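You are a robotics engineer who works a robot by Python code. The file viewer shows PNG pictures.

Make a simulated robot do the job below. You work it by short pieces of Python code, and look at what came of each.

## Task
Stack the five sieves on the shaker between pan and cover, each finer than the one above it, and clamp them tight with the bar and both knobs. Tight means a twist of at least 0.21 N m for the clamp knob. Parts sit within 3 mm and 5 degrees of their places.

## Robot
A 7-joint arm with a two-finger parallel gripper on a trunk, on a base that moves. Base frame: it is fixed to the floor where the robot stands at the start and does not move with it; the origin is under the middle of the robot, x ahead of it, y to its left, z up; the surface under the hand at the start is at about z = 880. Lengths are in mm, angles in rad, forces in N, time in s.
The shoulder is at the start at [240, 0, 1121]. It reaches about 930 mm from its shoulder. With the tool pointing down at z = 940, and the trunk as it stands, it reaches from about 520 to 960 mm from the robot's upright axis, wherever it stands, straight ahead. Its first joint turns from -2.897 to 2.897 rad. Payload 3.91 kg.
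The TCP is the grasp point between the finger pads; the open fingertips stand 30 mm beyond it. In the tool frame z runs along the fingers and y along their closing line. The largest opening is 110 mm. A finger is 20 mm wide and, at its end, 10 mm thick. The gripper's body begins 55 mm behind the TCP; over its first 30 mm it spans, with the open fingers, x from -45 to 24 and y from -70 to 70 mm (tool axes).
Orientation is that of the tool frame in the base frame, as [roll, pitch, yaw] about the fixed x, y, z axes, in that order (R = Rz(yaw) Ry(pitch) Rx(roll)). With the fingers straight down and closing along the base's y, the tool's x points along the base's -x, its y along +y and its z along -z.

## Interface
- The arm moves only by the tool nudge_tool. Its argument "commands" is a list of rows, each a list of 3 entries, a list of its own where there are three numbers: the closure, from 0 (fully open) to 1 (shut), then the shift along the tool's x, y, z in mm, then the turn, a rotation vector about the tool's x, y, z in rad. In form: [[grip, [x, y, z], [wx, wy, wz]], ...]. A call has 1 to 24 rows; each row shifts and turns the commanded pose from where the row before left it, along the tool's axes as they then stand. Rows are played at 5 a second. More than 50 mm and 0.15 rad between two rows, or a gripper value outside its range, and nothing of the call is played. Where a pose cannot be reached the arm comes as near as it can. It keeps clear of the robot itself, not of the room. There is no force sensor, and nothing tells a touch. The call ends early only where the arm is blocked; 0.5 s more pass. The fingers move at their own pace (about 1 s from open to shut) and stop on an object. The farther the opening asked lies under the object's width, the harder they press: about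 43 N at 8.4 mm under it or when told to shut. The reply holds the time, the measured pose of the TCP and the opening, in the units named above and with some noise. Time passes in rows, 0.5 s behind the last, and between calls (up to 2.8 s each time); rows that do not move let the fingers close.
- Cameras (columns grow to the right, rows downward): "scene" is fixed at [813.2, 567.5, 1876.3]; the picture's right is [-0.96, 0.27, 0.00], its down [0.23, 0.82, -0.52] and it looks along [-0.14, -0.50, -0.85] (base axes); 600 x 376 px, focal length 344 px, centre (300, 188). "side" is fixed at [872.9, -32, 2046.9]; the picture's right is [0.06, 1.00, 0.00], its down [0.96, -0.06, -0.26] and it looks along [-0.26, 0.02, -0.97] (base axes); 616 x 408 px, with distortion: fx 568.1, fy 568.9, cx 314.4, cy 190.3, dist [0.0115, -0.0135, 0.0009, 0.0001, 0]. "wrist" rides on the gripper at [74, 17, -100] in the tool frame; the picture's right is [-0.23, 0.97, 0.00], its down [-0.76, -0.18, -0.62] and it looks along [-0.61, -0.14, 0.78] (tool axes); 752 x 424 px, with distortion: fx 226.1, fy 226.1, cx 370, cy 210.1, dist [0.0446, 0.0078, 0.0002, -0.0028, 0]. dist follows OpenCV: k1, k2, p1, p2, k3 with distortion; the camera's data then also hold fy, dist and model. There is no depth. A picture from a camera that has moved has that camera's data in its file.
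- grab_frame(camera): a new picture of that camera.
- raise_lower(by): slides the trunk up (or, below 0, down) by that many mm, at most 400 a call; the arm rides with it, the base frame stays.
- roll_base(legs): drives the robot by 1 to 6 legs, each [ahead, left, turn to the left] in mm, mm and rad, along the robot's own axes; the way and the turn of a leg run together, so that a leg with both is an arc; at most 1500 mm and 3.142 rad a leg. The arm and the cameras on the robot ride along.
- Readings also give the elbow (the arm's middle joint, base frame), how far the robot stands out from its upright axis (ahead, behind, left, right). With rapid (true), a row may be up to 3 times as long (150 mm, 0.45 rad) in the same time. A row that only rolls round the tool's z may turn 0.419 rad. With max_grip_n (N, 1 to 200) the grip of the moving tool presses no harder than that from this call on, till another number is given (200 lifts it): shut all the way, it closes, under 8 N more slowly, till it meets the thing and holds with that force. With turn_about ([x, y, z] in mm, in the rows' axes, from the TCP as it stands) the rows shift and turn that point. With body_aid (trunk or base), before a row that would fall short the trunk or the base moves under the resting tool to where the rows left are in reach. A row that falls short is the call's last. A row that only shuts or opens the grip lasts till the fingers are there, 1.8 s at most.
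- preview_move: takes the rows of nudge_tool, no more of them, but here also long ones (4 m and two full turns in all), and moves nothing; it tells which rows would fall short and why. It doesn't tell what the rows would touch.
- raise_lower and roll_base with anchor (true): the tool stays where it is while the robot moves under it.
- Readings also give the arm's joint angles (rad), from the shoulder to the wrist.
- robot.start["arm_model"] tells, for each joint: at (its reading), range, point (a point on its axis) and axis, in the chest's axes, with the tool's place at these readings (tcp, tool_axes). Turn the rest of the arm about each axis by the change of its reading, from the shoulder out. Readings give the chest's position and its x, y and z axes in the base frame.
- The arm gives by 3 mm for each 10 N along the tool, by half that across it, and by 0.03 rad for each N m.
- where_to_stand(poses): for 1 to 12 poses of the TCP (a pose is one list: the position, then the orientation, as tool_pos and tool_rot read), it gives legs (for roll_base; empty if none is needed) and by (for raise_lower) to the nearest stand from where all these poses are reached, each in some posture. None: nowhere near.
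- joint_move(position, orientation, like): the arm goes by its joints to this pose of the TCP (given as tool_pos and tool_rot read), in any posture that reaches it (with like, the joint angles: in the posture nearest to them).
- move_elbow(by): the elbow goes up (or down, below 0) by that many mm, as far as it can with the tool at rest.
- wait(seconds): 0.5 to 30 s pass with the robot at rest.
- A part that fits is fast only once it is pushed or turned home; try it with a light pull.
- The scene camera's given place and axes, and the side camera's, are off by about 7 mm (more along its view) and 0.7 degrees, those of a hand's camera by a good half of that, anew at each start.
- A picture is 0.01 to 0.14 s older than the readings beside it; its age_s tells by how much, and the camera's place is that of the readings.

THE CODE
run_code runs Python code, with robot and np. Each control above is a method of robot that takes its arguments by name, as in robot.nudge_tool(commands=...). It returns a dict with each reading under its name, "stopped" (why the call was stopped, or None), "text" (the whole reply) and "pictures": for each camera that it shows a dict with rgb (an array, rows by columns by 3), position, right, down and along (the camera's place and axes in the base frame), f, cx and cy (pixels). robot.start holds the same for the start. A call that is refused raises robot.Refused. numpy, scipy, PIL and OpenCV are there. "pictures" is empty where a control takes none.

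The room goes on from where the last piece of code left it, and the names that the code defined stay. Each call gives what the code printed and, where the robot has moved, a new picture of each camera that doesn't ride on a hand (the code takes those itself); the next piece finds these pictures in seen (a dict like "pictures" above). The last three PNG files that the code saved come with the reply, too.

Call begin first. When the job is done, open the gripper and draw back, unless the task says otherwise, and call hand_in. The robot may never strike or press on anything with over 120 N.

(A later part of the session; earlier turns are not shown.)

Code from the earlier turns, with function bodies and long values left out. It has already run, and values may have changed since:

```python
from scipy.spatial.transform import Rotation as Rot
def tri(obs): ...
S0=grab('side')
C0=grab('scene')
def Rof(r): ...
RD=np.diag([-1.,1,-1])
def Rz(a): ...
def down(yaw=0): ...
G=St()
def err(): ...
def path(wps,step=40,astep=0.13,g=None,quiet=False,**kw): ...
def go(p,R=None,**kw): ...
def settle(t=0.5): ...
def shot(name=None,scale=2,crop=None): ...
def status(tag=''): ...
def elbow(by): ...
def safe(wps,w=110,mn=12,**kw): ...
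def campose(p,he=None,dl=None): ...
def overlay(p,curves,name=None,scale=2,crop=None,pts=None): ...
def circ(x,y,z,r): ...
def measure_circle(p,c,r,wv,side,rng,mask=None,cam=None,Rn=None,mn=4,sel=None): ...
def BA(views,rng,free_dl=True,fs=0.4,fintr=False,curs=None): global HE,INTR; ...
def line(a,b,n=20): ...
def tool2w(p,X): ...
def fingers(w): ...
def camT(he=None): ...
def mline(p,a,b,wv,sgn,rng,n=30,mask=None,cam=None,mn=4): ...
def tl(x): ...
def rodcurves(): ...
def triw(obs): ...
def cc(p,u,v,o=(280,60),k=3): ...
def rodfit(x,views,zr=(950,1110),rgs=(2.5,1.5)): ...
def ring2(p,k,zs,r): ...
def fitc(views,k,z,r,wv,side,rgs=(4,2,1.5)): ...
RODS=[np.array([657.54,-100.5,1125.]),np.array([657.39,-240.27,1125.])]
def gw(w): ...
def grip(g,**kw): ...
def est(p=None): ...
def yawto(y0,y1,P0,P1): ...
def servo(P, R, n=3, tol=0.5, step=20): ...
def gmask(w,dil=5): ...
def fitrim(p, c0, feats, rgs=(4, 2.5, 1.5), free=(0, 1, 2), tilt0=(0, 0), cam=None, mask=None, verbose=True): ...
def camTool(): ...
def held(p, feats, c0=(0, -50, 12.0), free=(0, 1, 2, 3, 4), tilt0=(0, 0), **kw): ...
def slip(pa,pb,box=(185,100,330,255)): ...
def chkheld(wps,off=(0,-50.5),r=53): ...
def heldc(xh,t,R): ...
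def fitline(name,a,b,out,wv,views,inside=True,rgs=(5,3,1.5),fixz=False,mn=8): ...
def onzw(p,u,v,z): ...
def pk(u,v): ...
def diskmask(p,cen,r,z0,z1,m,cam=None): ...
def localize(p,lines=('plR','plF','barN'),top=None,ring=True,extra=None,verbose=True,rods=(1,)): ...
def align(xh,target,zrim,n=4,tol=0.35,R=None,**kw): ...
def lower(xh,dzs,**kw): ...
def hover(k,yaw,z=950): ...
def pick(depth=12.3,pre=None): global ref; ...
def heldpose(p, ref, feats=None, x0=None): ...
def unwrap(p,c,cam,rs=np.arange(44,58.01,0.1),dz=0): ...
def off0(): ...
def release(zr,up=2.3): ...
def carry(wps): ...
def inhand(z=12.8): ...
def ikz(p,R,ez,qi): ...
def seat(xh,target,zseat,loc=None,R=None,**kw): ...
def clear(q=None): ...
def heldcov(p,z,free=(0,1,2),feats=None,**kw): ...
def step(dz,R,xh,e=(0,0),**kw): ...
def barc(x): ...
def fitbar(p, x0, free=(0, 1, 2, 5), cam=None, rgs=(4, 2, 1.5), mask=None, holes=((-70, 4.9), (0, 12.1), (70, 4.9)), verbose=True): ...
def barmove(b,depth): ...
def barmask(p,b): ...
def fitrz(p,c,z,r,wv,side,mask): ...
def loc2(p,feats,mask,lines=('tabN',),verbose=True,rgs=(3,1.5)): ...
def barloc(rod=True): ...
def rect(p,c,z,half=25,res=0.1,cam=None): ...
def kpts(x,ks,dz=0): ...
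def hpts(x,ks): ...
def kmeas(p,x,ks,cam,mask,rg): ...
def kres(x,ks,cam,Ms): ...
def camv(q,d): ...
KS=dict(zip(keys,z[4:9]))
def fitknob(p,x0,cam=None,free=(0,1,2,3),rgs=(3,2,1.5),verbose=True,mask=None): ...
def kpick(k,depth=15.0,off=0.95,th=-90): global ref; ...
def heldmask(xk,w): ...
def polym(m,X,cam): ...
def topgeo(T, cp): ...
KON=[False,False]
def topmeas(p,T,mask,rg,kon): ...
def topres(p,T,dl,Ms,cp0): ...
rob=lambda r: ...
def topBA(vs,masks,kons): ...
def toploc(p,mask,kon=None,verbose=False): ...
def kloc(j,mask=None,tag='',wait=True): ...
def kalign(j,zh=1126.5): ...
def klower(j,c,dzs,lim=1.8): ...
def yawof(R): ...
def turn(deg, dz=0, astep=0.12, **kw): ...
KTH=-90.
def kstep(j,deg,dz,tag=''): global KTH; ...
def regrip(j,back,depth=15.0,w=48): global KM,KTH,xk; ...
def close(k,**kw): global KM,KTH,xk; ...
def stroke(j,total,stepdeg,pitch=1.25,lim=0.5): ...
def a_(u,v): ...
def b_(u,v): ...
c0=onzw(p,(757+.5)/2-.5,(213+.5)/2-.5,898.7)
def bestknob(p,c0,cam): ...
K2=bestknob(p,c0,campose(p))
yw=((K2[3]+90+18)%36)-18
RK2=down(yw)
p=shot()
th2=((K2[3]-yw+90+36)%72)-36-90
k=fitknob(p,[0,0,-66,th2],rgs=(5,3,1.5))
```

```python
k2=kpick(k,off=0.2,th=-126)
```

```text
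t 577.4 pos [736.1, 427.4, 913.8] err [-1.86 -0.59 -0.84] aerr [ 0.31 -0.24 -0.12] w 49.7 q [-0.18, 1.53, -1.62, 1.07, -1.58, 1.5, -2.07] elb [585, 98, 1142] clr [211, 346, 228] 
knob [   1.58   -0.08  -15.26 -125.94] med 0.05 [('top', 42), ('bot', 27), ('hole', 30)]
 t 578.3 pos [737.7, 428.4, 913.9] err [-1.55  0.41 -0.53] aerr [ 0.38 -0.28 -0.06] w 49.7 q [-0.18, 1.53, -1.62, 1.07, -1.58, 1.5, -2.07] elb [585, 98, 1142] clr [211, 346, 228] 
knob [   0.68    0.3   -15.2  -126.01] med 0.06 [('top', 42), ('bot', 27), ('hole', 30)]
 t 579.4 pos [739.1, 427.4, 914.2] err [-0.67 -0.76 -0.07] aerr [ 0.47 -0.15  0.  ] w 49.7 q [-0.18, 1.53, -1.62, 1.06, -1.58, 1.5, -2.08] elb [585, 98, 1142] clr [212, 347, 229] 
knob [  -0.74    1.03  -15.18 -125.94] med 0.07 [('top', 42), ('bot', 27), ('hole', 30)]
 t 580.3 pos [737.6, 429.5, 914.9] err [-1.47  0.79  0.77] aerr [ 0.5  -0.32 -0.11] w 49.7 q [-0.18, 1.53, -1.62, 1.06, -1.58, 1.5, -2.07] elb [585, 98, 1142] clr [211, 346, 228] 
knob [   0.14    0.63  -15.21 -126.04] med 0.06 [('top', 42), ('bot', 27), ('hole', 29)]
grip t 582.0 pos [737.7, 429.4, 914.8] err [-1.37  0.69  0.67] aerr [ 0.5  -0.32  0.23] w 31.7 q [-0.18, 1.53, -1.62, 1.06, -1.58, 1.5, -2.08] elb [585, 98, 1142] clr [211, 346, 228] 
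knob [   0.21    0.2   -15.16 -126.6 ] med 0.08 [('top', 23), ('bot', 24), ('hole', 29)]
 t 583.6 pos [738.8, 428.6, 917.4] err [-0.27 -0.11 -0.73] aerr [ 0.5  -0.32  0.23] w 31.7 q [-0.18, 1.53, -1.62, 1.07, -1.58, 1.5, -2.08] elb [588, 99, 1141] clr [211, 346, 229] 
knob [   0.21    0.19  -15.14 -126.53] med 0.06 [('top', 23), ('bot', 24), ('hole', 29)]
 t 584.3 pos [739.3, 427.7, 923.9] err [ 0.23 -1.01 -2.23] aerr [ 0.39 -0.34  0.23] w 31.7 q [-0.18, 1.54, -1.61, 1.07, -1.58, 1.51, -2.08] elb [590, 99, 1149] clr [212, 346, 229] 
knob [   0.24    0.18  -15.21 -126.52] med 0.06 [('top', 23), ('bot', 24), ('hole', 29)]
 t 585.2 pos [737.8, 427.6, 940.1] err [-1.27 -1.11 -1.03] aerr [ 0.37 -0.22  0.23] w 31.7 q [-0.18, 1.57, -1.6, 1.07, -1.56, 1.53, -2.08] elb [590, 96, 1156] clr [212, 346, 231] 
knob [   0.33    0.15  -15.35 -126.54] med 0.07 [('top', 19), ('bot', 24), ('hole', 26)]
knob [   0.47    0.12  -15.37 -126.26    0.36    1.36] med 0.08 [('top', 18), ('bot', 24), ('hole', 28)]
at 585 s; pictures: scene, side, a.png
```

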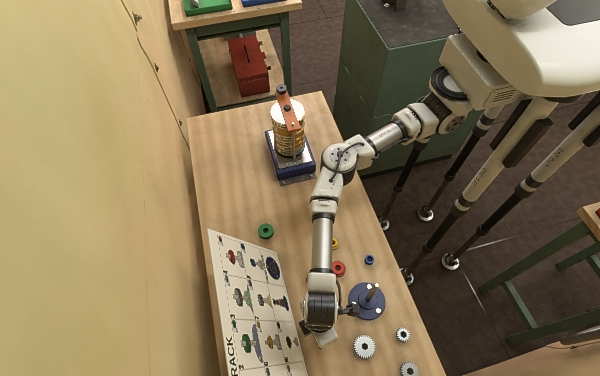

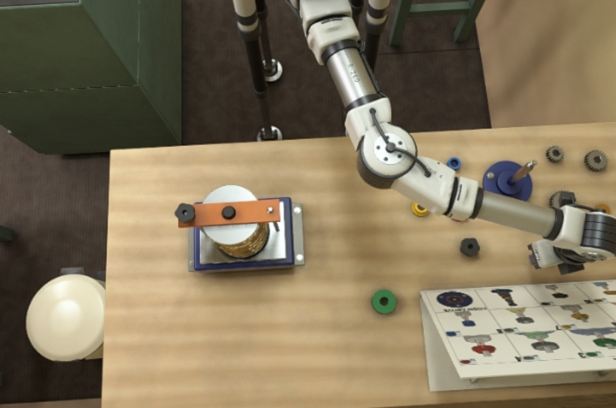

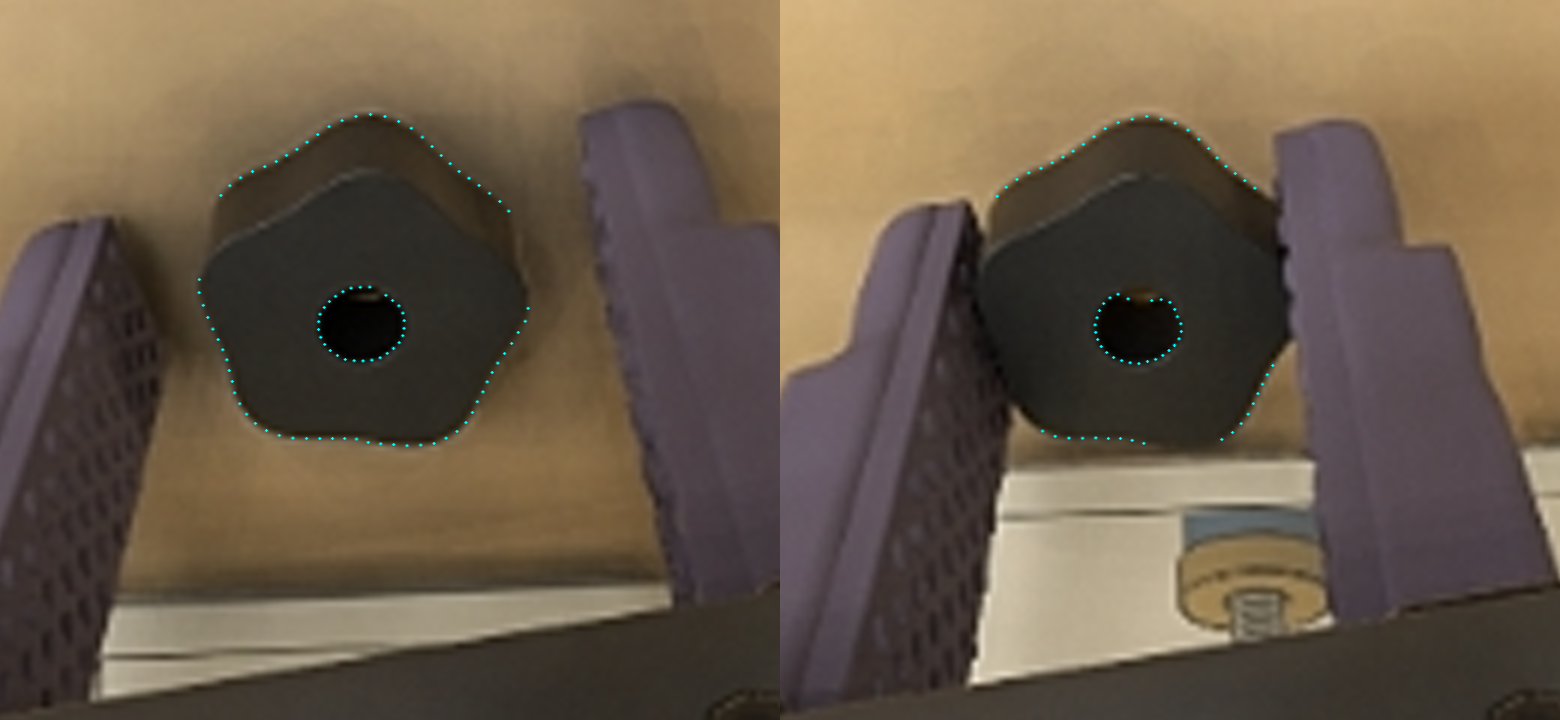

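```python
xk=np.array([0.22,0.2,-15.15]); KTH=-126.5; KM=heldmask(xk,31.5)
safe([([737,428,1100],RK2),([715,380,1185],RK2)],w=32,step=20); elbow(60)
assert G.r['elbow'][2]>1270
R0=down(18)
safe([([690,200,1185],R0),([660,0,1185],R0)],w=32,step=25); 
safe([([657.5,-100.5,1180],R0)],w=32,step=18); settle(); p=shot(); fitknob(p,np.r_[xk,KTH]); t,Rm=toploc(p,KM,verbose=True); print(t)
overlay(p,[circ(*r_[:2],1124,3.3)[::8] for r_ in RODS],'a',3,(60,0,560,290),pts=p['pts'])
```

```text
t 588.4 pos [712.7, 380.6, 1185.6] err [-2.3  0.6  0.6] aerr [ 0.01 -0.23 -0.08] w 31.7 q [-0.09, 1.9, -1.4, 1.1, -1.35, 1.86, -2.06] elb [574, 65, 1278] clr [243, 353, 267] 
elbow t 589.4 pos [712.4, 381.1, 1185.6] err [-2.6  1.1  0.6] aerr [ 0.01 -0.23 -0.08] w 31.7 q [-0.09, 2.08, -1.69, 1.11, -1.07, 1.69, -2.12] elb [558, 62, 1333] clr [283, 381, 307] 
 t 593.2 pos [658.3, -0.9, 1181.0] err [-1.7 -0.9 -4. ] aerr [ 0.04 -0.23  0.2 ] w 31.7 q [1.03, 1.89, -1.18, 1.9, -1.13, 1.81, -2.47] elb [442, -271, 1286] clr [240, 250, 239] 
 t 594.9 pos [655.5, -102.7, 1177.9] err [-2.  -2.2 -2.1] aerr [ 0.04 -0.23  0.2 ] w 31.7 q [1.24, 1.84, -1.17, 1.88, -1.18, 1.85, -2.71] elb [382, -313, 1270] clr [248, 248, 245] 
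knob [   0.36    0.15  -15.4  -126.57] med 0.08 [('top', 23), ('bot', 24), ('hole', 27)]
[ 0.22 -0.21 -0.23  0.02  0.   -0.  ] [('bF', 23, 0.02), ('bN', 50, 0.04), ('bL', 5, -0.02), ('cov', 25, -0.19), ('ck', 23, 0.06), ('plR', 3, 0.07), ('plL', 16, 0.03)]
[ 654.61 -102.99 1177.99]
at 595 s; pictures: scene, side, a.png
```

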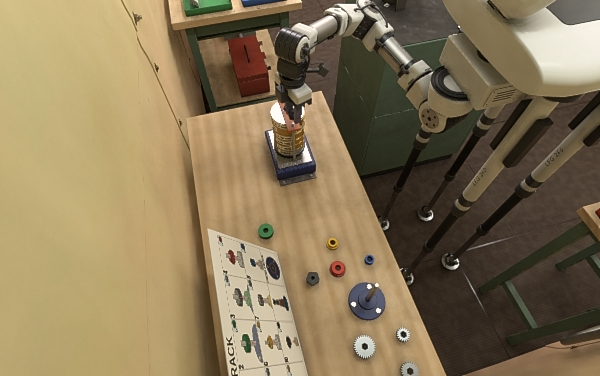

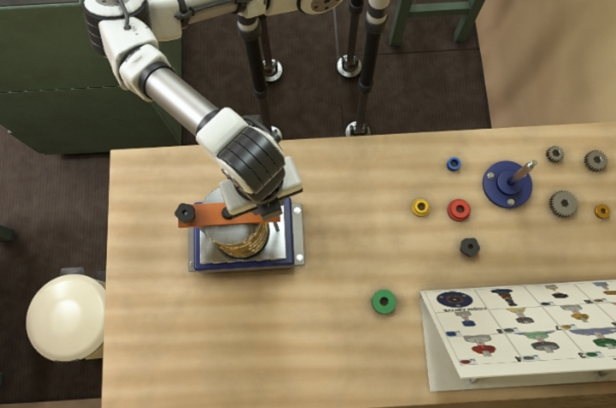

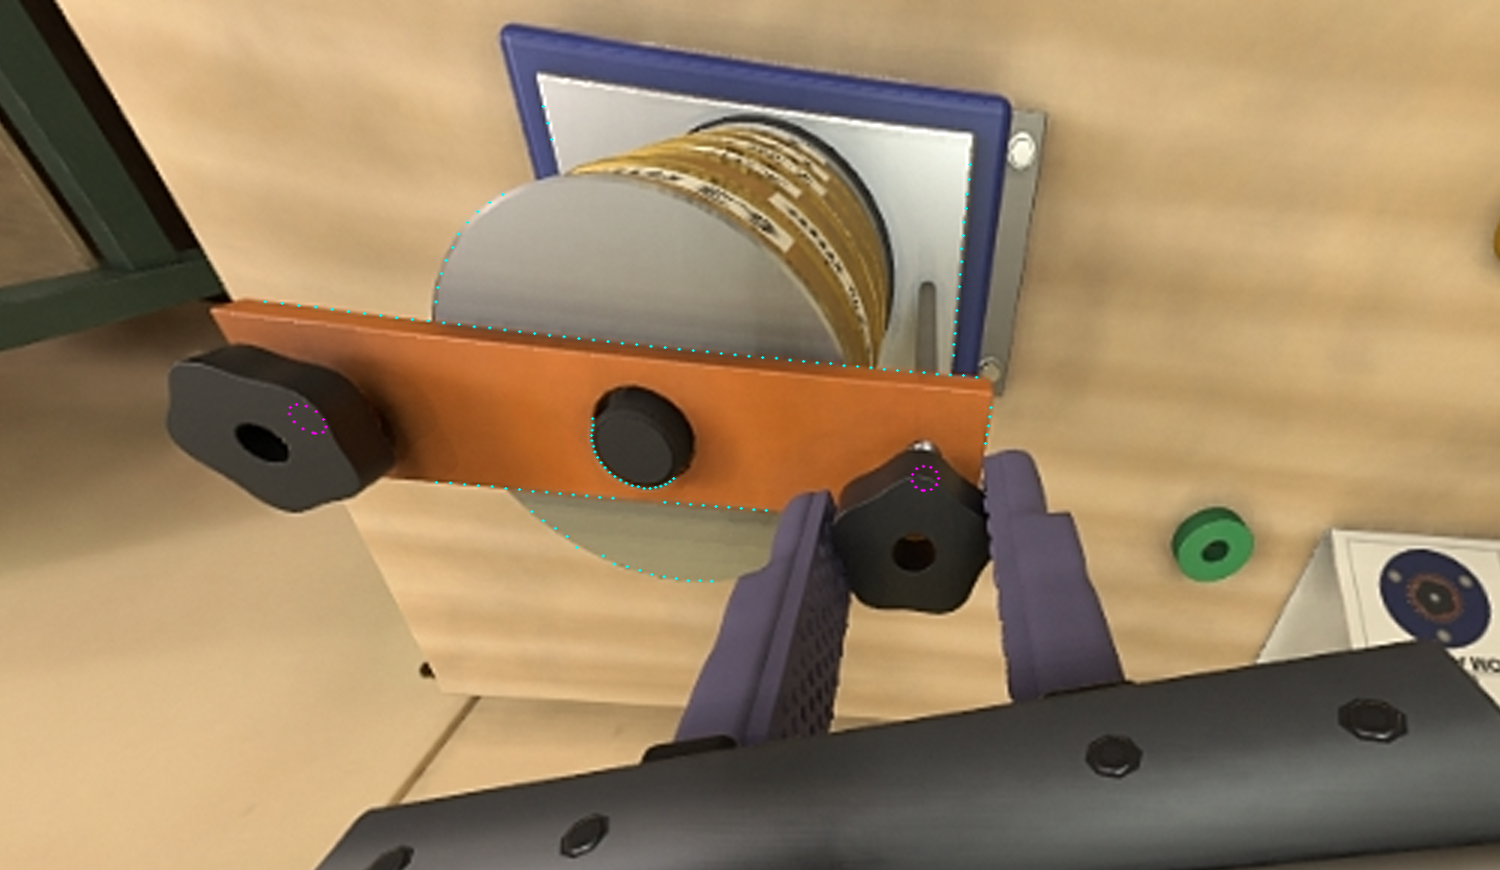

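```python
go(G.p,down(25),quiet=True)
p,c=kalign(0)
p,c=klower(0,c,[1.5,1,1,1,1,1,1,1,1,1,1,1,1,1,1],lim=2.2)
fitknob(p,np.r_[xk,KTH]); overlay(p,[],'a',5,(200,80,460,260),pts=p['pts'])
```

```text
cmd z 1180.0 tcp z 1177.68 hub z 1140.43 e [2.59 1.65] tilt [ 0.04 -0.29] yaw lag 0.2 q7 -2.819 w 31.7
  cmd z 1167.5 tcp z 1164.7 hub z 1127.45 e [-0.52 -0.14] tilt [ 0.11 -0.3 ] yaw lag 0.18 q7 -2.812 w 31.7
  cmd z 1166.8 tcp z 1164.84 hub z 1127.59 e [-0.18  0.7 ] tilt [ 0.07 -0.34] yaw lag 0.15 q7 -2.813 w 31.7
  cmd z 1166.0 tcp z 1164.47 hub z 1127.22 e [-0.6  -0.16] tilt [ 0.08 -0.31] yaw lag 0.16 q7 -2.812 w 31.7
  cmd z 1165.5 tcp z 1163.5 hub z 1126.26 e [ 0.4  -0.43] tilt [ 0.09 -0.3 ] yaw lag 0.15 q7 -2.81 w 31.7
  cmd z 1165.7 tcp z 1162.85 hub z 1125.6 e [-0.14 -0.24] tilt [ 0.07 -0.29] yaw lag 0.15 q7 -2.81 w 31.7
  cmd z 1166.3 tcp z 1162.81 hub z 1125.56 e [-0.21 -0.26] tilt [ 0.07 -0.28] yaw lag 0.12 q7 -2.81 w 31.7
  cmd z 1167.0 tcp z 1163.86 hub z 1126.62 e [-0.12 -0.24] tilt [ 0.09 -0.28] yaw lag 0.17 q7 -2.812 w 31.7
  cmd z 1165.5 tcp z 1162.25 hub z 1125.0 e [0.03 0.2 ] tilt [ 0.09 -0.33] yaw lag 0.17 q7 -2.812 w 31.7
  cmd z 1164.5 tcp z 1161.21 hub z 1123.96 e [0.33 1.25] tilt [ 0.1  -0.31] yaw lag 0.17 q7 -2.813 w 31.7
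  cmd z 1163.5 tcp z 1160.15 hub z 1122.9 e [0.11 0.1 ] tilt [ 0.07 -0.35] yaw lag 0.17 q7 -2.81 w 31.7
  cmd z 1162.5 tcp z 1160.14 hub z 1122.89 e [0.1  0.13] tilt [ 0.07 -0.35] yaw lag 0.17 q7 -2.81 w 31.7
  cmd z 1161.5 tcp z 1160.14 hub z 1122.89 e [0.09 0.15] tilt [ 0.07 -0.36] yaw lag 0.18 q7 -2.81 w 31.7
  cmd z 1160.5 tcp z 1158.97 hub z 1121.72 e [-0.24 -0.71] tilt [ 0.08 -0.36] yaw lag 0.17 q7 -2.808 w 31.7
  cmd z 1159.5 tcp z 1157.54 hub z 1120.29 e [-0.19 -0.73] tilt [ 0.07 -0.36] yaw lag 0.15 q7 -2.808 w 31.7
  cmd z 1158.5 tcp z 1156.27 hub z 1119.02 e [0.03 0.25] tilt [ 0.06 -0.36] yaw lag 0.18 q7 -2.81 w 31.7
  cmd z 1157.5 tcp z 1155.34 hub z 1118.09 e [ 0.32 -0.16] tilt [ 0.05 -0.39] yaw lag 0.1 q7 -2.81 w 31.7
  cmd z 1156.5 tcp z 1154.61 hub z 1117.36 e [-0.04 -0.14] tilt [ 0.13 -0.35] yaw lag 0.1 q7 -2.812 w 31.7
  cmd z 1155.5 tcp z 1154.58 hub z 1117.33 e [-0.05 -0.13] tilt [ 0.13 -0.35] yaw lag 0.1 q7 -2.812 w 31.7
  cmd z 1154.5 tcp z 1154.59 hub z 1117.34 e [-0.04 -0.15] tilt [ 0.14 -0.37] yaw lag 0.09 q7 -2.812 w 31.7
  cmd z 1153.5 tcp z 1154.6 hub z 1117.36 e [-0.03 -0.15] tilt [ 0.13 -0.37] yaw lag 0.1 q7 -2.812 w 31.7
knob [   0.36    0.13  -15.51 -126.5 ] med 0.07 [('top', 23), ('bot', 21), ('hole', 25)]
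at 616 s; pictures: scene, side, a.png
```

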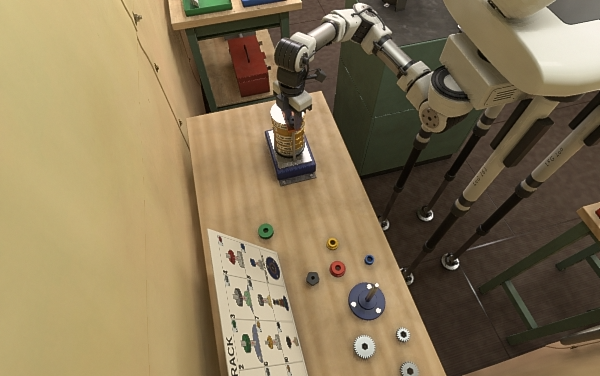

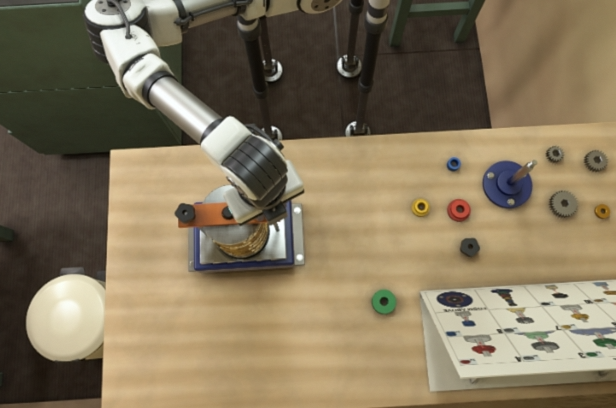

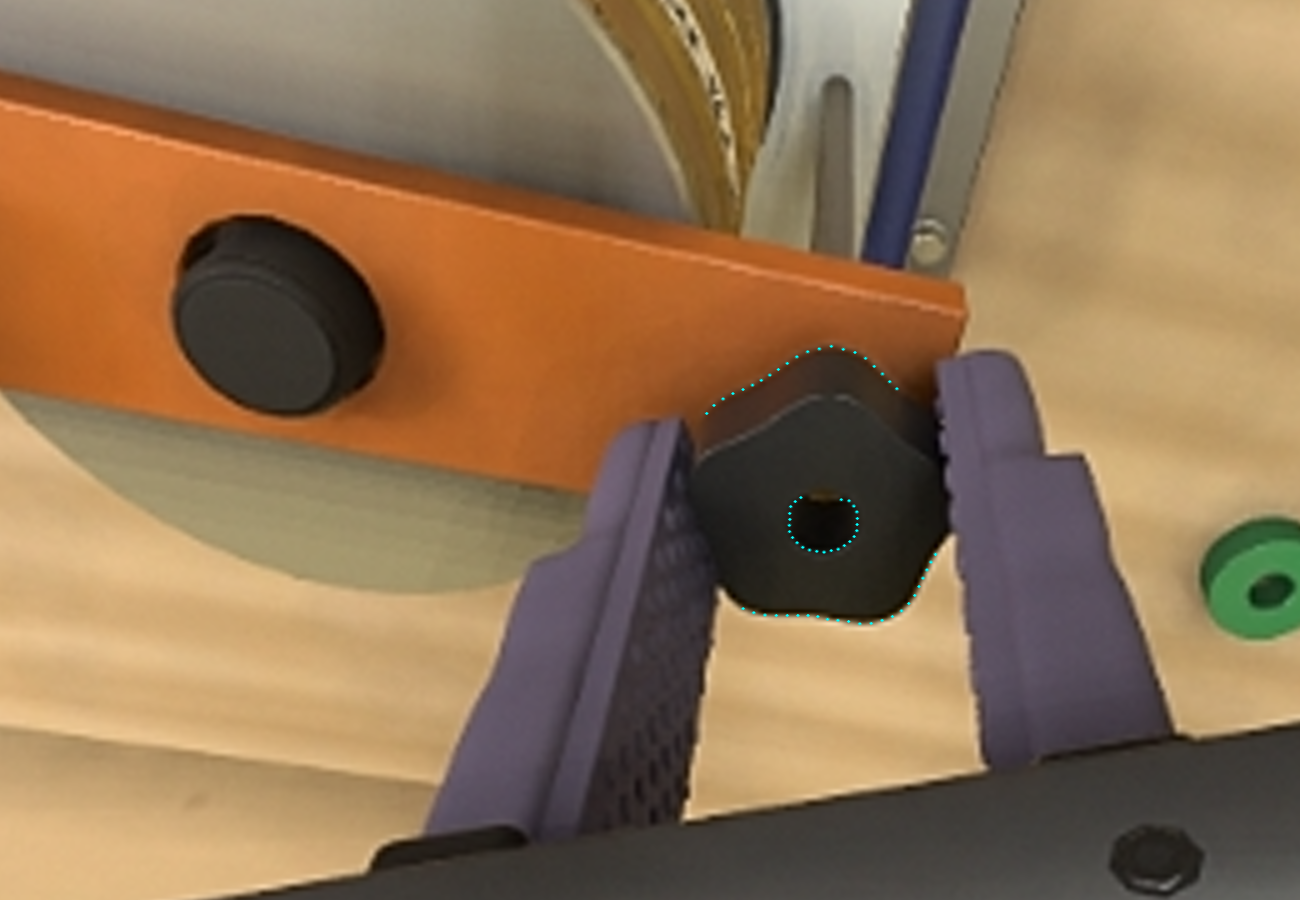

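```python
p,c,done=stroke(0,324,40.5,lim=0.8)
go(G.p+[0,0,6.0],quiet=True,step=2); p,c=kloc(0,tag='pull')
go(G.p+[0,0,-3.5],quiet=True,step=2); p,c=kloc(0,tag='rest')
assert c[2]-22.1<1117.0
KON[0]=True
p,k=regrip(0,324)
overlay(p,[],'a',3,(60,20,560,280),pts=p['pts'])
```

```text
yaw  -15.5  cmd z 1153.3 tcp z 1154.4 hub z 1117.16 e [-0.15  0.02] tilt [ 0.03 -0.33] yaw lag 0.06 q7 -2.136 w 31.7
      in hand [   0.27    0.18  -15.27 -126.7 ]
yaw  -56.0  cmd z 1153.2 tcp z 1154.18 hub z 1116.94 e [-0.11 -0.06] tilt [ 0.02 -0.23] yaw lag 0.38 q7 -1.464 w 31.7
      in hand [   0.28    0.13  -15.16 -126.43]
yaw  -96.5  cmd z 1153.1 tcp z 1153.61 hub z 1116.36 e [0.21 0.06] tilt [ 0.05 -0.27] yaw lag 0.13 q7 -0.759 w 31.7
      in hand [   0.08    0.28  -14.79 -126.85]
yaw -137.0  cmd z 1152.9 tcp z 1153.25 hub z 1116.0 e [0.26 0.28] tilt [ 0.13 -0.38] yaw lag 0.33 q7 -0.051 w 31.7
      in hand [   0.83    0.12  -15.86 -127.14]
yaw -177.5  cmd z 1152.8 tcp z 1153.34 hub z 1116.09 e [ 0.17 -0.12] tilt [-0.06 -0.43] yaw lag 0.24 q7 0.661 w 31.7
      in hand [  -1.33    0.71  -12.5  -130.57]
resists after 202.5
pull  cmd z 1158.8 tcp z 1153.25 hub z 1116.0 e [ 0.18 -0.02] tilt [-0.1  -0.24] yaw lag 0.23 q7 0.661 w 31.7
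rest  cmd z 1155.3 tcp z 1153.24 hub z 1115.99 e [ 0.18 -0.09] tilt [-0.16 -0.25] yaw lag 0.21 q7 0.661 w 31.7
grip t 629.0 pos [657.7, -101.1, 1153.6] err [-1.71 -1.98 -1.69] aerr [ 0.34 -0.44  0.19] w 47.5 q [1.28, 1.95, -1.29, 1.91, -1.12, 1.68, 0.66] elb [364, -309, 1298] clr [230, 244, 242] 
knob [   1.02   -0.22  -14.81 -126.1 ] med 0.11 [('top', 34), ('bot', 8), ('hole', 30)]
  free knob at [ 657.52 -100.37 1138.58] hub 1116.47515604542 angle -303.412369161461
knob [   5.7    -2.32  -23.46 -436.18] med 0.43 [('top', 17), ('bot', 9), ('hole', 30)]
Traceback (most recent call last):
  File "code83", line 6, in <module>
    p,k=regrip(0,324)
        ~~~~~~^^^^^^^
  File "code76", line 10, in regrip
    assert np.linalg.norm(e)<5
           ^^^^^^^^^^^^^^^^^^^
AssertionError
at 637 s; pictures: scene, side
```

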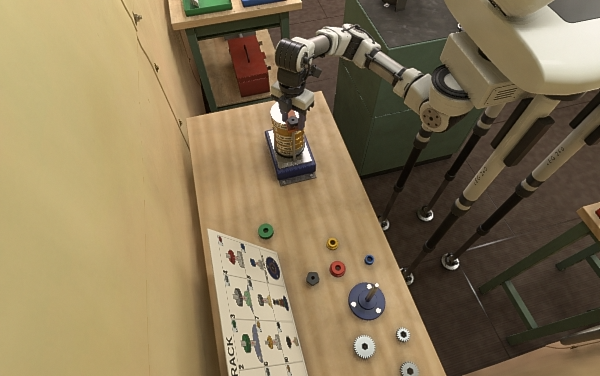

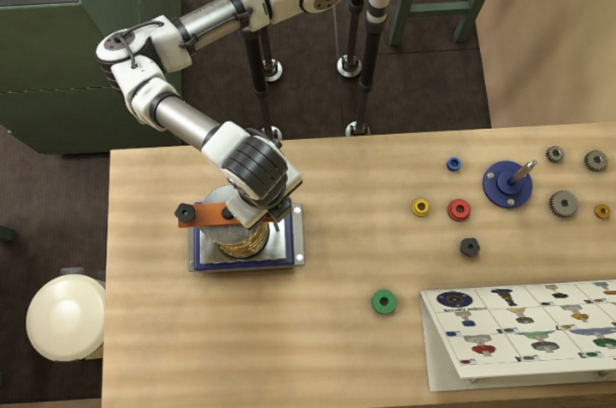

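```python
print(G.r['text']); settle(); status(); p=shot(); t,Rm=toploc(p,heldmask(np.array([0,0,-15.]),48),verbose=True); print(t,yawof(Rm),yawof(G.R),G.p, np.degrees(np.cross([0,0,1],-Rm[:,2])))
kk=bestknob(p,np.r_[RODS[0][:2],1138.4],campose(p)); print(kk); kk=fitknob(p,kk,campose(p))
overlay(p,[],'a',3,(60,20,560,280),pts=p['pts'])
```

```text
time: 636.5
tool_pos: [657.2, -98.3, 1153.8]
tool_rot: [3.142, 0.006, -2.445]
gripper_width: 47.5
joint angles: [1.154, 1.618, -1.08, 1.922, -1.342, 2.004, -3.009]
elbow: [414.1, -319.0, 1200.0]
trunk travel left (down, up): [-679.0, 3.0]
robot x, y, heading: [3.8, -3.7, 0.001]
stands out: [712.0, 340.0, 340.0, 388.0]
chest position: [140.2, 0.5, 1163.4]
chest axes: [[1.0, 0.0, 0.0], [0.0, 1.0, 0.0], [0.0, 0.0, 1.0]]
 t 637.0 pos [657.3, -98.3, 1153.8] err [-2.11  0.82 -1.49] aerr [   0.53    0.07 -106.59] w 47.5 q [1.15, 1.62, -1.08, 1.92, -1.34, 2.0, -3.01] elb [414, -319, 1200] clr [209, 198, 192] 
[ 0.65 -1.34  0.12  0.03  0.01 -0.01] [('bF', 26, -0.06), ('bN', 43, -0.0), ('cov', 24, -0.18), ('ck', 23, 0.17), ('plL', 12, 0.21)]
[ 657.   -100.13 1153.44] 39.937564894477724 146.5 [ 659.41  -99.12 1155.29] [ 0.33 -0.31  0.  ]
[ 657.76 -100.32 1138.4   -15.47]
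knob [ 657.71 -100.35 1138.5   -15.44] med 0.07 [('top', 42), ('bot', 24), ('hole', 30)]
at 637 s; pictures: scene, side, a.png
```

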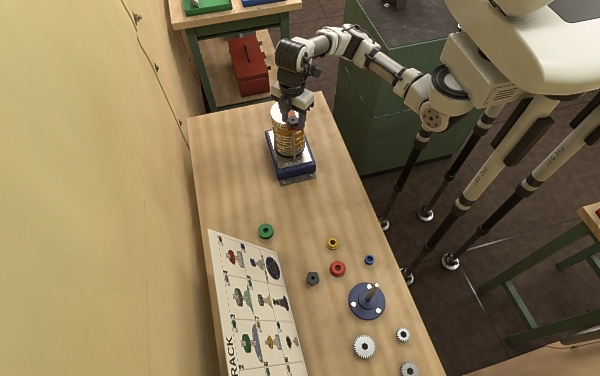

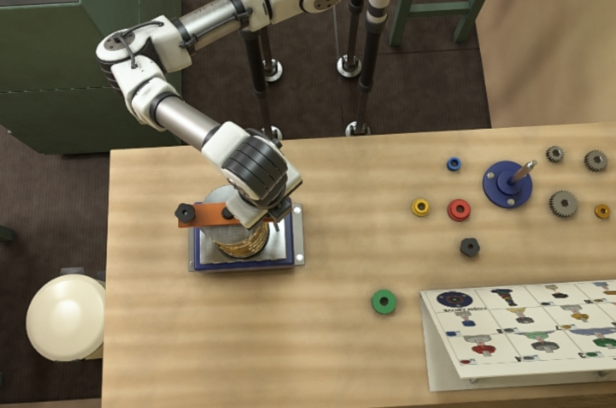

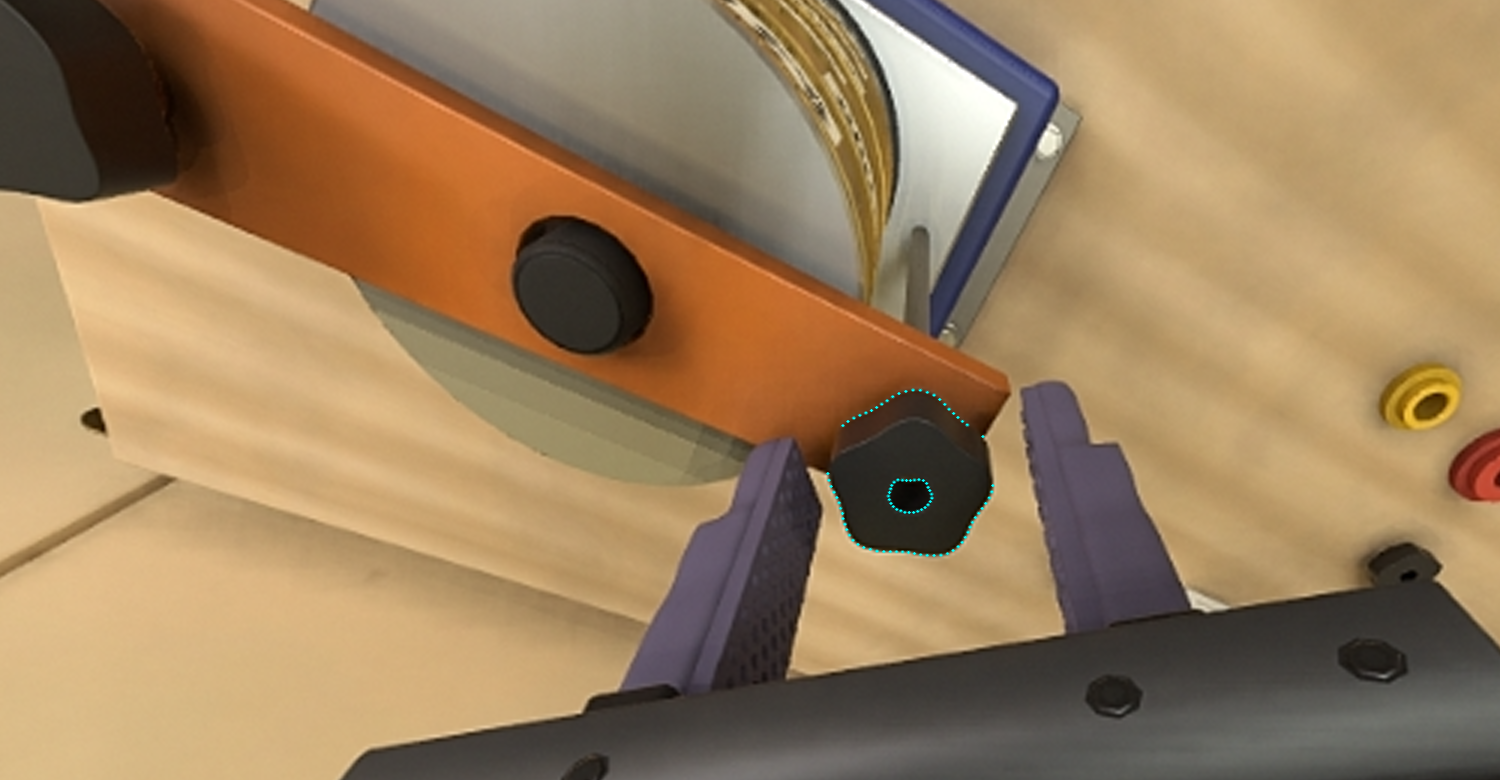

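```python
G.p=t.copy(); G.R=Rm.copy()
r=go(G.p+[0,0,30],Rz(-6)@G.R,step=15); print(r['text'][-420:]); settle(); status()
_path=path
def path(wps,**kw):
    r=_path(wps,**kw); e,a=err()
    if 'out of reach' in r['text'] or abs(a).max()>8:
        print(r['text']); G.p=np.array(r['tool_pos']);G.R=Rof(r); raise RuntimeError('short')
    return r
```

```text
t 637.8 pos [658.1, -100.2, 1184.1] err [ 1.1  -0.07  0.66] aerr [-0.23 -0.03  0.3 ] w 47.5 q [1.19, 1.78, -1.12, 1.87, -1.22, 1.92, -2.95] elb [398, -316, 1253] clr [246, 238, 236] 
-2.544]
gripper_width: 47.5
joint angles: [1.194, 1.78, -1.117, 1.869, -1.218, 1.922, -2.951]
elbow: [398.0, -316.1, 1253.4]
joints allow a turn about the tool's z of: [1.92, 0.0]
trunk travel left (down, up): [-679.0, 3.0]
robot x, y, heading: [3.8, -3.7, 0.001]
stands out: [708.0, 340.0, 340.0, 380.0]
chest position: [140.2, -0.0, 1163.2]
chest axes: [[1.0, 0.0, 0.0001], [0.0, 1.0, -0.0001], [-0.0001, 0.0001, 1.0]]
 t 638.3 pos [658.2, -100.3, 1183.8] err [ 1.2  -0.17  0.36] aerr [-0.1  -0.01  0.42] w 47.5 q [1.19, 1.78, -1.12, 1.87, -1.22, 1.92, -2.95] elb [397, -315, 1251] clr [245, 237, 235]
at 638 s; pictures: scene, side
```

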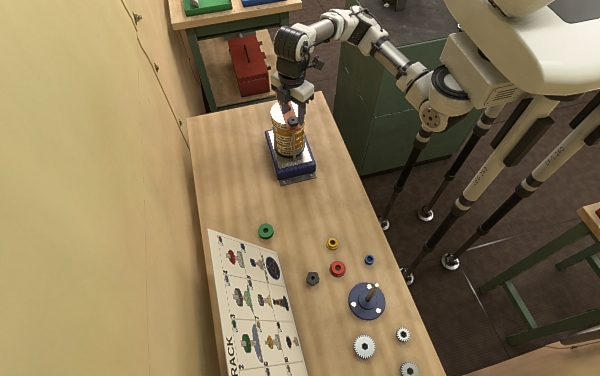

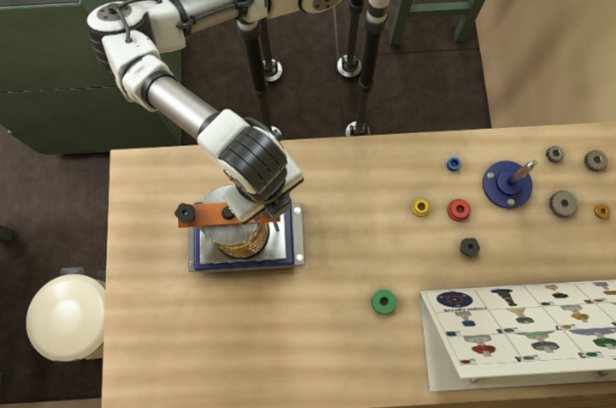

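```python
TURNED=[202.5,643.5]; KANG=[-15.44,(-50.1-324)%72]; KZ=[1138.5,1137.1]
def engage(j,yaw,w=48,depth=15.0,high=True):
    global xk
    R=down(yaw)
    dy=(yaw-yawof(G.R)); dq=-np.radians(dy)
    # choose the way round that keeps joint 7 in range
    q=G.r['joint angles'][6]; cands=[d for d in(dy-360,dy,dy+360) if -3.0<q-np.radians(d)<2.95]; d=min(cands,key=abs); assert abs(d)<345
    P=np.r_[RODS[j][:2],KZ[j]+depth]; y0=yawof(G.R)
    if high:
        safe(yawto(y0,y0+d,G.p,P+[0,0,30]),w=w,mn=-99,g=gw(w),quiet=True); servo(P+[0,0,30],R,n=1)
        go(P,R,step=10,quiet=True)
    else:
        path(yawto(y0,y0+d,G.p,G.p),quiet=True,astep=0.14)
    th=KANG[j]-yaw
    for i in range(3):
        settle(); p=shot(); k=fitknob(p,np.r_[0,0.2,-depth,th],rgs=(5,3,1.5),verbose=False); e=RD@k[:3]-[0,0.2,depth]
        if np.linalg.norm(e)<0.8 or i==2: break
        assert np.linalg.norm(e)<5,k
        go(G.p+G.R@e*0.7,quiet=True)
    t,Rm=toploc(p,heldmask(k[:3],w)); c=heldc(k,t,Rm); print('  knob in tool',k,'world',c,'hub',(c[2]-22.1).round(2),'angle',((k[3]+yawof(Rm))%72).round(2),'expected',round(KANG[j]%72,2)); status()
    return p,k
def kstep(j,deg,dz):
    global KTH
    q=G.r['joint angles'][6]; assert -2.97<q+np.radians(deg)<2.95
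    turn(deg,dz); settle(); p=shot(); t,Rm=toploc(p,KM); c=heldc(xk,t,Rm); lag=np.degrees(Rot.from_matrix(Rm@G.R.T).as_rotvec())[2]
    k=fitknob(p,np.r_[xk,KTH],rgs=(2,1.5),free=(3,),verbose=False); TURNED[j]+=deg; p['Rm']=Rm; p['lag']=lag; p['th']=k[3]
    print('yaw %6.1f turned %6.1f hub %.2f cmd-z %.1f e %s lag %.2f (read %.2f) inhand %.2f n %d q7 %.2f'%(yawof(G.R),TURNED[j],c[2]-22.1,G.p[2]-t[2],RODS[j][:2]-c[:2],lag,err()[1][2],k[3],len(p['pts']),G.r['joint angles'][6]))
    return p,c
def stroke(j,total,stepdeg,pitch=1.25,lim=0.9):
    done=0
    while done<total-1e-6:
        d=min(stepdeg,total-done); p,c=kstep(j,d,pitch*d/360); done+=d
        if p['lag']>lim or abs(p['th']-KTH)>3: print('resists after',done); break
    return p,c,done
def letgo(j,w=48):
    grip(gw(w)); settle(); p=shot(); k=fitknob(p,np.r_[xk,KTH],verbose=False); t,Rm=toploc(p,heldmask(xk,w)); c=heldc(k,t,Rm)
    KANG[j]=k[3]+yawof(Rm); KZ[j]=c[2]; print('  free knob at',c,'hub',(c[2]-22.1).round(2),'angle',(KANG[j]%72).round(2),'lag',np.degrees(Rot.from_matrix(Rm@G.R.T).as_rotvec())[2].round(2)); return p
p,k=engage(0,25); close(k); go(G.p+[0,0,-0.7],quiet=True)
p,c,done=stroke(0,320,40)
letgo(0);
```

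```text
servo e [ 0.99 -2.13  0.32] a [ 0.19  0.18 -0.23]
  knob in tool [  0.22   0.45 -14.49 -40.19] world [ 657.73 -100.41 1138.53] hub 1116.43 angle 56.56 expected 56.56
 t 642.6 pos [658.1, -101.0, 1153.0] err [ 0.27 -1.4  -0.11] aerr [-0.11  0.33 -0.21] w 47.5 q [1.23, 1.8, -1.22, 1.92, -1.22, 1.81, -2.81] elb [382, -320, 1262] clr [225, 228, 226] 
grip t 644.1 pos [658.0, -100.8, 1153.0] err [ 0.17 -1.2  -0.11] aerr [-0.07  0.22 -0.21] w 31.0 q [1.23, 1.8, -1.22, 1.92, -1.22, 1.81, -2.81] elb [382, -320, 1262] clr [225, 228, 226] 
knob [  0.28   0.16 -14.54 -40.29] med 0.07 [('top', 23), ('bot', 22), ('hole', 28)]
yaw  -15.0 turned  242.5 hub 1116.36 cmd-z -0.7 e [-0.47  0.1 ] lag -0.34 (read -0.39) inhand -39.65 n 74 q7 -2.15
yaw  -55.0 turned  282.5 hub 1116.23 cmd-z -0.7 e [-0.25  0.19] lag -0.14 (read -0.10) inhand -38.13 n 65 q7 -1.48
yaw  -95.0 turned  322.5 hub 1115.38 cmd-z -0.0 e [0.29 0.44] lag -0.01 (read 0.03) inhand -37.68 n 57 q7 -0.78
yaw -135.0 turned  362.5 hub 1115.37 cmd-z -0.2 e [0.31 0.35] lag -0.32 (read -0.37) inhand -39.11 n 52 q7 -0.07
yaw -175.0 turned  402.5 hub 1115.39 cmd-z -0.3 e [ 0.29 -0.23] lag -0.47 (read -0.53) inhand -39.67 n 39 q7 0.61
yaw  145.0 turned  442.5 hub 1115.21 cmd-z -0.3 e [ 0.3  -0.29] lag -0.02 (read -0.06) inhand -38.50 n 57 q7 1.31
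yaw  105.0 turned  482.5 hub 1115.23 cmd-z -0.4 e [-0.06  0.18] lag -0.29 (read -0.29) inhand -37.53 n 64 q7 2.02
yaw   65.0 turned  522.5 hub 1115.09 cmd-z -0.4 e [-0.44 -0.26] lag -0.42 (read -0.45) inhand -37.86 n 66 q7 2.69
grip t 662.5 pos [659.8, -100.0, 1151.7] err [ 1.76 -0.35  0.4 ] aerr [ 0.14  0.29 -0.51] w 47.3 q [1.3, 2.0, -1.34, 1.91, -1.08, 1.63, 2.69] elb [360, -303, 1322] clr [232, 252, 250] 
  free knob at [ 657.94 -100.19 1136.85] hub 1114.75 angle 26.27 lag -0.43
at 663 s; pictures: scene, side
```

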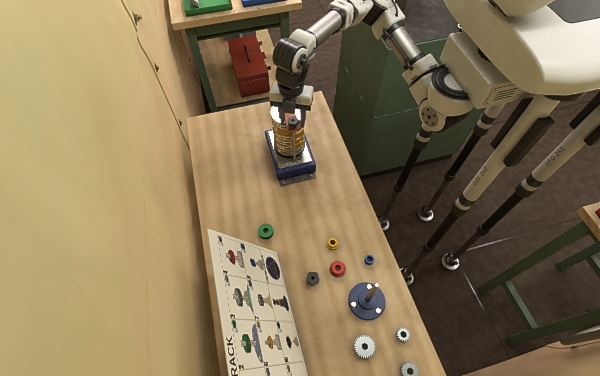

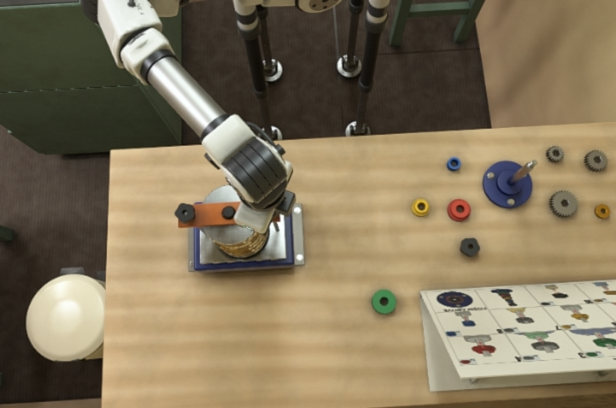

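```python
p,k=engage(0,25,high=False); close(k); go(G.p+[0,0,-0.5],quiet=True)
p,c,done=stroke(0,280,20,lim=0.45)
```

```text
knob in tool [  0.42   0.84 -14.83   1.54] world [ 657.71 -100.34 1137.42] hub 1115.32 angle 26.3 expected 26.27
 t 673.2 pos [659.2, -100.4, 1152.5] err [ 1.71 -1.47  1.85] aerr [ 0.05 -0.04 -0.27] w 47.3 q [1.24, 1.82, -1.23, 1.92, -1.21, 1.8, -2.82] elb [382, -317, 1264] clr [225, 230, 227] 
grip t 674.0 pos [659.0, -99.8, 1152.5] err [ 1.51 -0.87  1.85] aerr [ 0.16  0.01 -0.16] w 30.4 q [1.24, 1.82, -1.23, 1.92, -1.21, 1.8, -2.82] elb [384, -319, 1265] clr [225, 230, 227] 
knob [  0.4    0.13 -14.92   1.4 ] med 0.06 [('top', 22), ('bot', 18), ('hole', 27)]
yaw    5.0 turned  542.5 hub 1115.20 cmd-z -2.1 e [-0.16 -0.21] lag -0.36 (read -0.33) inhand 1.36 n 69 q7 -2.48
yaw  -15.0 turned  562.5 hub 1115.08 cmd-z -2.1 e [-0.24  0.03] lag -0.09 (read -0.05) inhand 1.44 n 65 q7 -2.15
yaw  -35.0 turned  582.5 hub 1114.89 cmd-z -2.0 e [-0.32  0.04] lag -0.22 (read -0.33) inhand 1.43 n 68 q7 -1.83
yaw  -55.0 turned  602.5 hub 1114.61 cmd-z -1.8 e [-0.24  0.16] lag -0.06 (read 0.02) inhand 1.53 n 67 q7 -1.48
yaw  -75.0 turned  622.5 hub 1114.51 cmd-z -1.7 e [0.   0.16] lag -0.52 (read -0.44) inhand 1.59 n 60 q7 -1.12
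yaw  -95.0 turned  642.5 hub 1114.58 cmd-z -1.9 e [0.07 0.11] lag -0.42 (read -0.43) inhand 1.28 n 58 q7 -0.78
yaw -115.0 turned  662.5 hub 1114.42 cmd-z -1.8 e [0.36 0.12] lag -0.55 (read -0.54) inhand 1.49 n 52 q7 -0.42
yaw -135.0 turned  682.5 hub 1113.94 cmd-z -1.4 e [0.26 0.18] lag -0.30 (read -0.25) inhand 1.61 n 52 q7 -0.07
yaw -155.0 turned  702.5 hub 1114.25 cmd-z -1.7 e [ 0.28 -0.05] lag -0.31 (read -0.31) inhand 0.91 n 40 q7 0.28
yaw -175.0 turned  722.5 hub 1114.20 cmd-z -1.8 e [ 0.19 -0.2 ] lag -0.53 (read -0.53) inhand 1.40 n 43 q7 0.64
yaw  165.0 turned  742.5 hub 1114.35 cmd-z -2.0 e [ 0.1  -0.29] lag -0.39 (read -0.41) inhand 1.73 n 57 q7 0.97
yaw  145.0 turned  762.5 hub 1113.87 cmd-z -1.6 e [ 0.24 -0.21] lag -0.30 (read -0.35) inhand 1.63 n 59 q7 1.32
yaw  125.0 turned  782.5 hub 1114.27 cmd-z -2.0 e [-0.03 -0.3 ] lag -0.35 (read -0.29) inhand 1.17 n 68 q7 1.68
yaw  105.0 turned  802.5 hub 1113.78 cmd-z -1.6 e [-0.02  0.16] lag -0.31 (read -0.23) inhand 1.17 n 68 q7 2.03
at 696 s; pictures: scene, side
```

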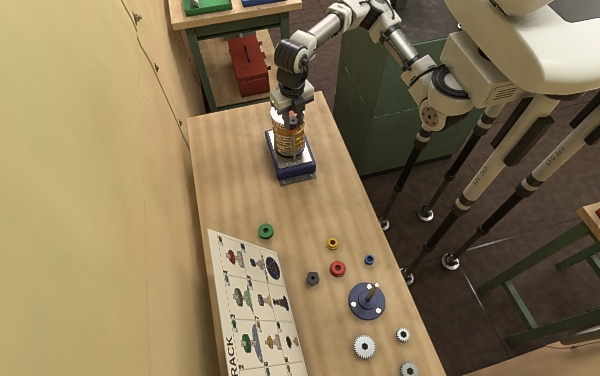

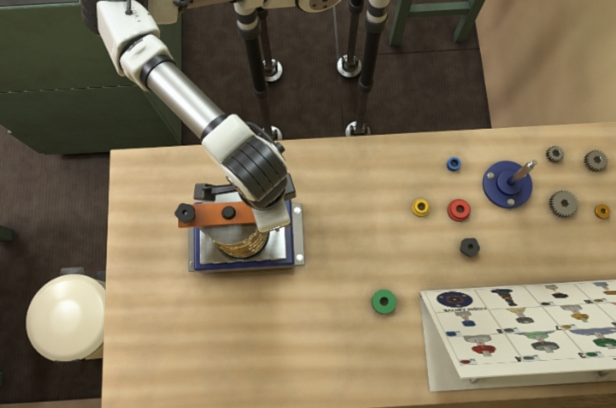

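```python
letgo(0); go(G.p+[0,0,35],step=12,quiet=True)
p,k=engage(1,2); close(k); go(G.p+[0,0,-0.5],quiet=True)
p,c,done=stroke(1,160,20,lim=0.5)
```

```text
grip t 696.1 pos [658.2, -98.8, 1150.6] err [0.18 0.19 1.43] aerr [ 0.15  0.31 -0.46] w 48.4 q [1.28, 1.94, -1.31, 1.92, -1.12, 1.67, 2.03] elb [369, -307, 1304] clr [229, 245, 243] 
  free knob at [ 657.52 -100.82 1136.18] hub 1114.08 angle 33.63 lag -0.36
  servo e [ 0.88  0.97 -0.46] a [-0.13 -0.18  0.19]
  knob in tool [  0.16   0.36 -14.5   56.6 ] world [ 657.77 -240.02 1136.91] hub 1114.81 angle 58.34 expected 57.9
 t 708.9 pos [657.8, -240.8, 1151.6] err [-0.49 -0.44 -0.73] aerr [ 0.2   0.24 -0.25] w 48.4 q [1.42, 1.8, -1.26, 1.73, -1.28, 1.83, -2.79] elb [322, -341, 1257] clr [268, 221, 241] 
grip t 709.9 pos [657.8, -240.6, 1151.6] err [-0.49 -0.24 -0.73] aerr [ 0.26  0.07 -0.19] w 31.7 q [1.42, 1.8, -1.26, 1.73, -1.28, 1.83, -2.79] elb [322, -341, 1257] clr [268, 221, 241] 
knob [  0.29   0.19 -14.62  56.83] med 0.08 [('top', 22), ('bot', 17), ('hole', 27)]
yaw  -18.0 turned  663.5 hub 1114.46 cmd-z 0.6 e [-0.56 -0.28] lag 0.10 (read 0.03) inhand 56.69 n 66 q7 -2.46
yaw  -38.0 turned  683.5 hub 1114.26 cmd-z 0.7 e [-0.56  0.04] lag -0.10 (read -0.08) inhand 56.72 n 67 q7 -2.12
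yaw  -58.0 turned  703.5 hub 1114.15 cmd-z 0.7 e [-0.26  0.31] lag -0.08 (read -0.13) inhand 56.86 n 68 q7 -1.78
yaw  -78.0 turned  723.5 hub 1113.37 cmd-z 1.5 e [-0.25  0.58] lag 0.11 (read 0.10) inhand 56.49 n 58 q7 -1.45
yaw  -98.0 turned  743.5 hub 1114.44 cmd-z 0.3 e [-0.27  0.03] lag -0.23 (read -0.18) inhand 56.38 n 58 q7 -1.09
yaw -118.0 turned  763.5 hub 1114.43 cmd-z 0.3 e [-0.15  0.02] lag -0.37 (read -0.24) inhand 56.53 n 55 q7 -0.75
yaw -138.0 turned  783.5 hub 1114.39 cmd-z 0.2 e [-0.2  0. ] lag -0.02 (read -0.00) inhand 56.76 n 52 q7 -0.40
yaw -158.0 turned  803.5 hub 1114.00 cmd-z 0.6 e [-0.06 -0.05] lag -0.40 (read -0.40) inhand 56.42 n 43 q7 -0.04
at 724 s; pictures: scene, side
```

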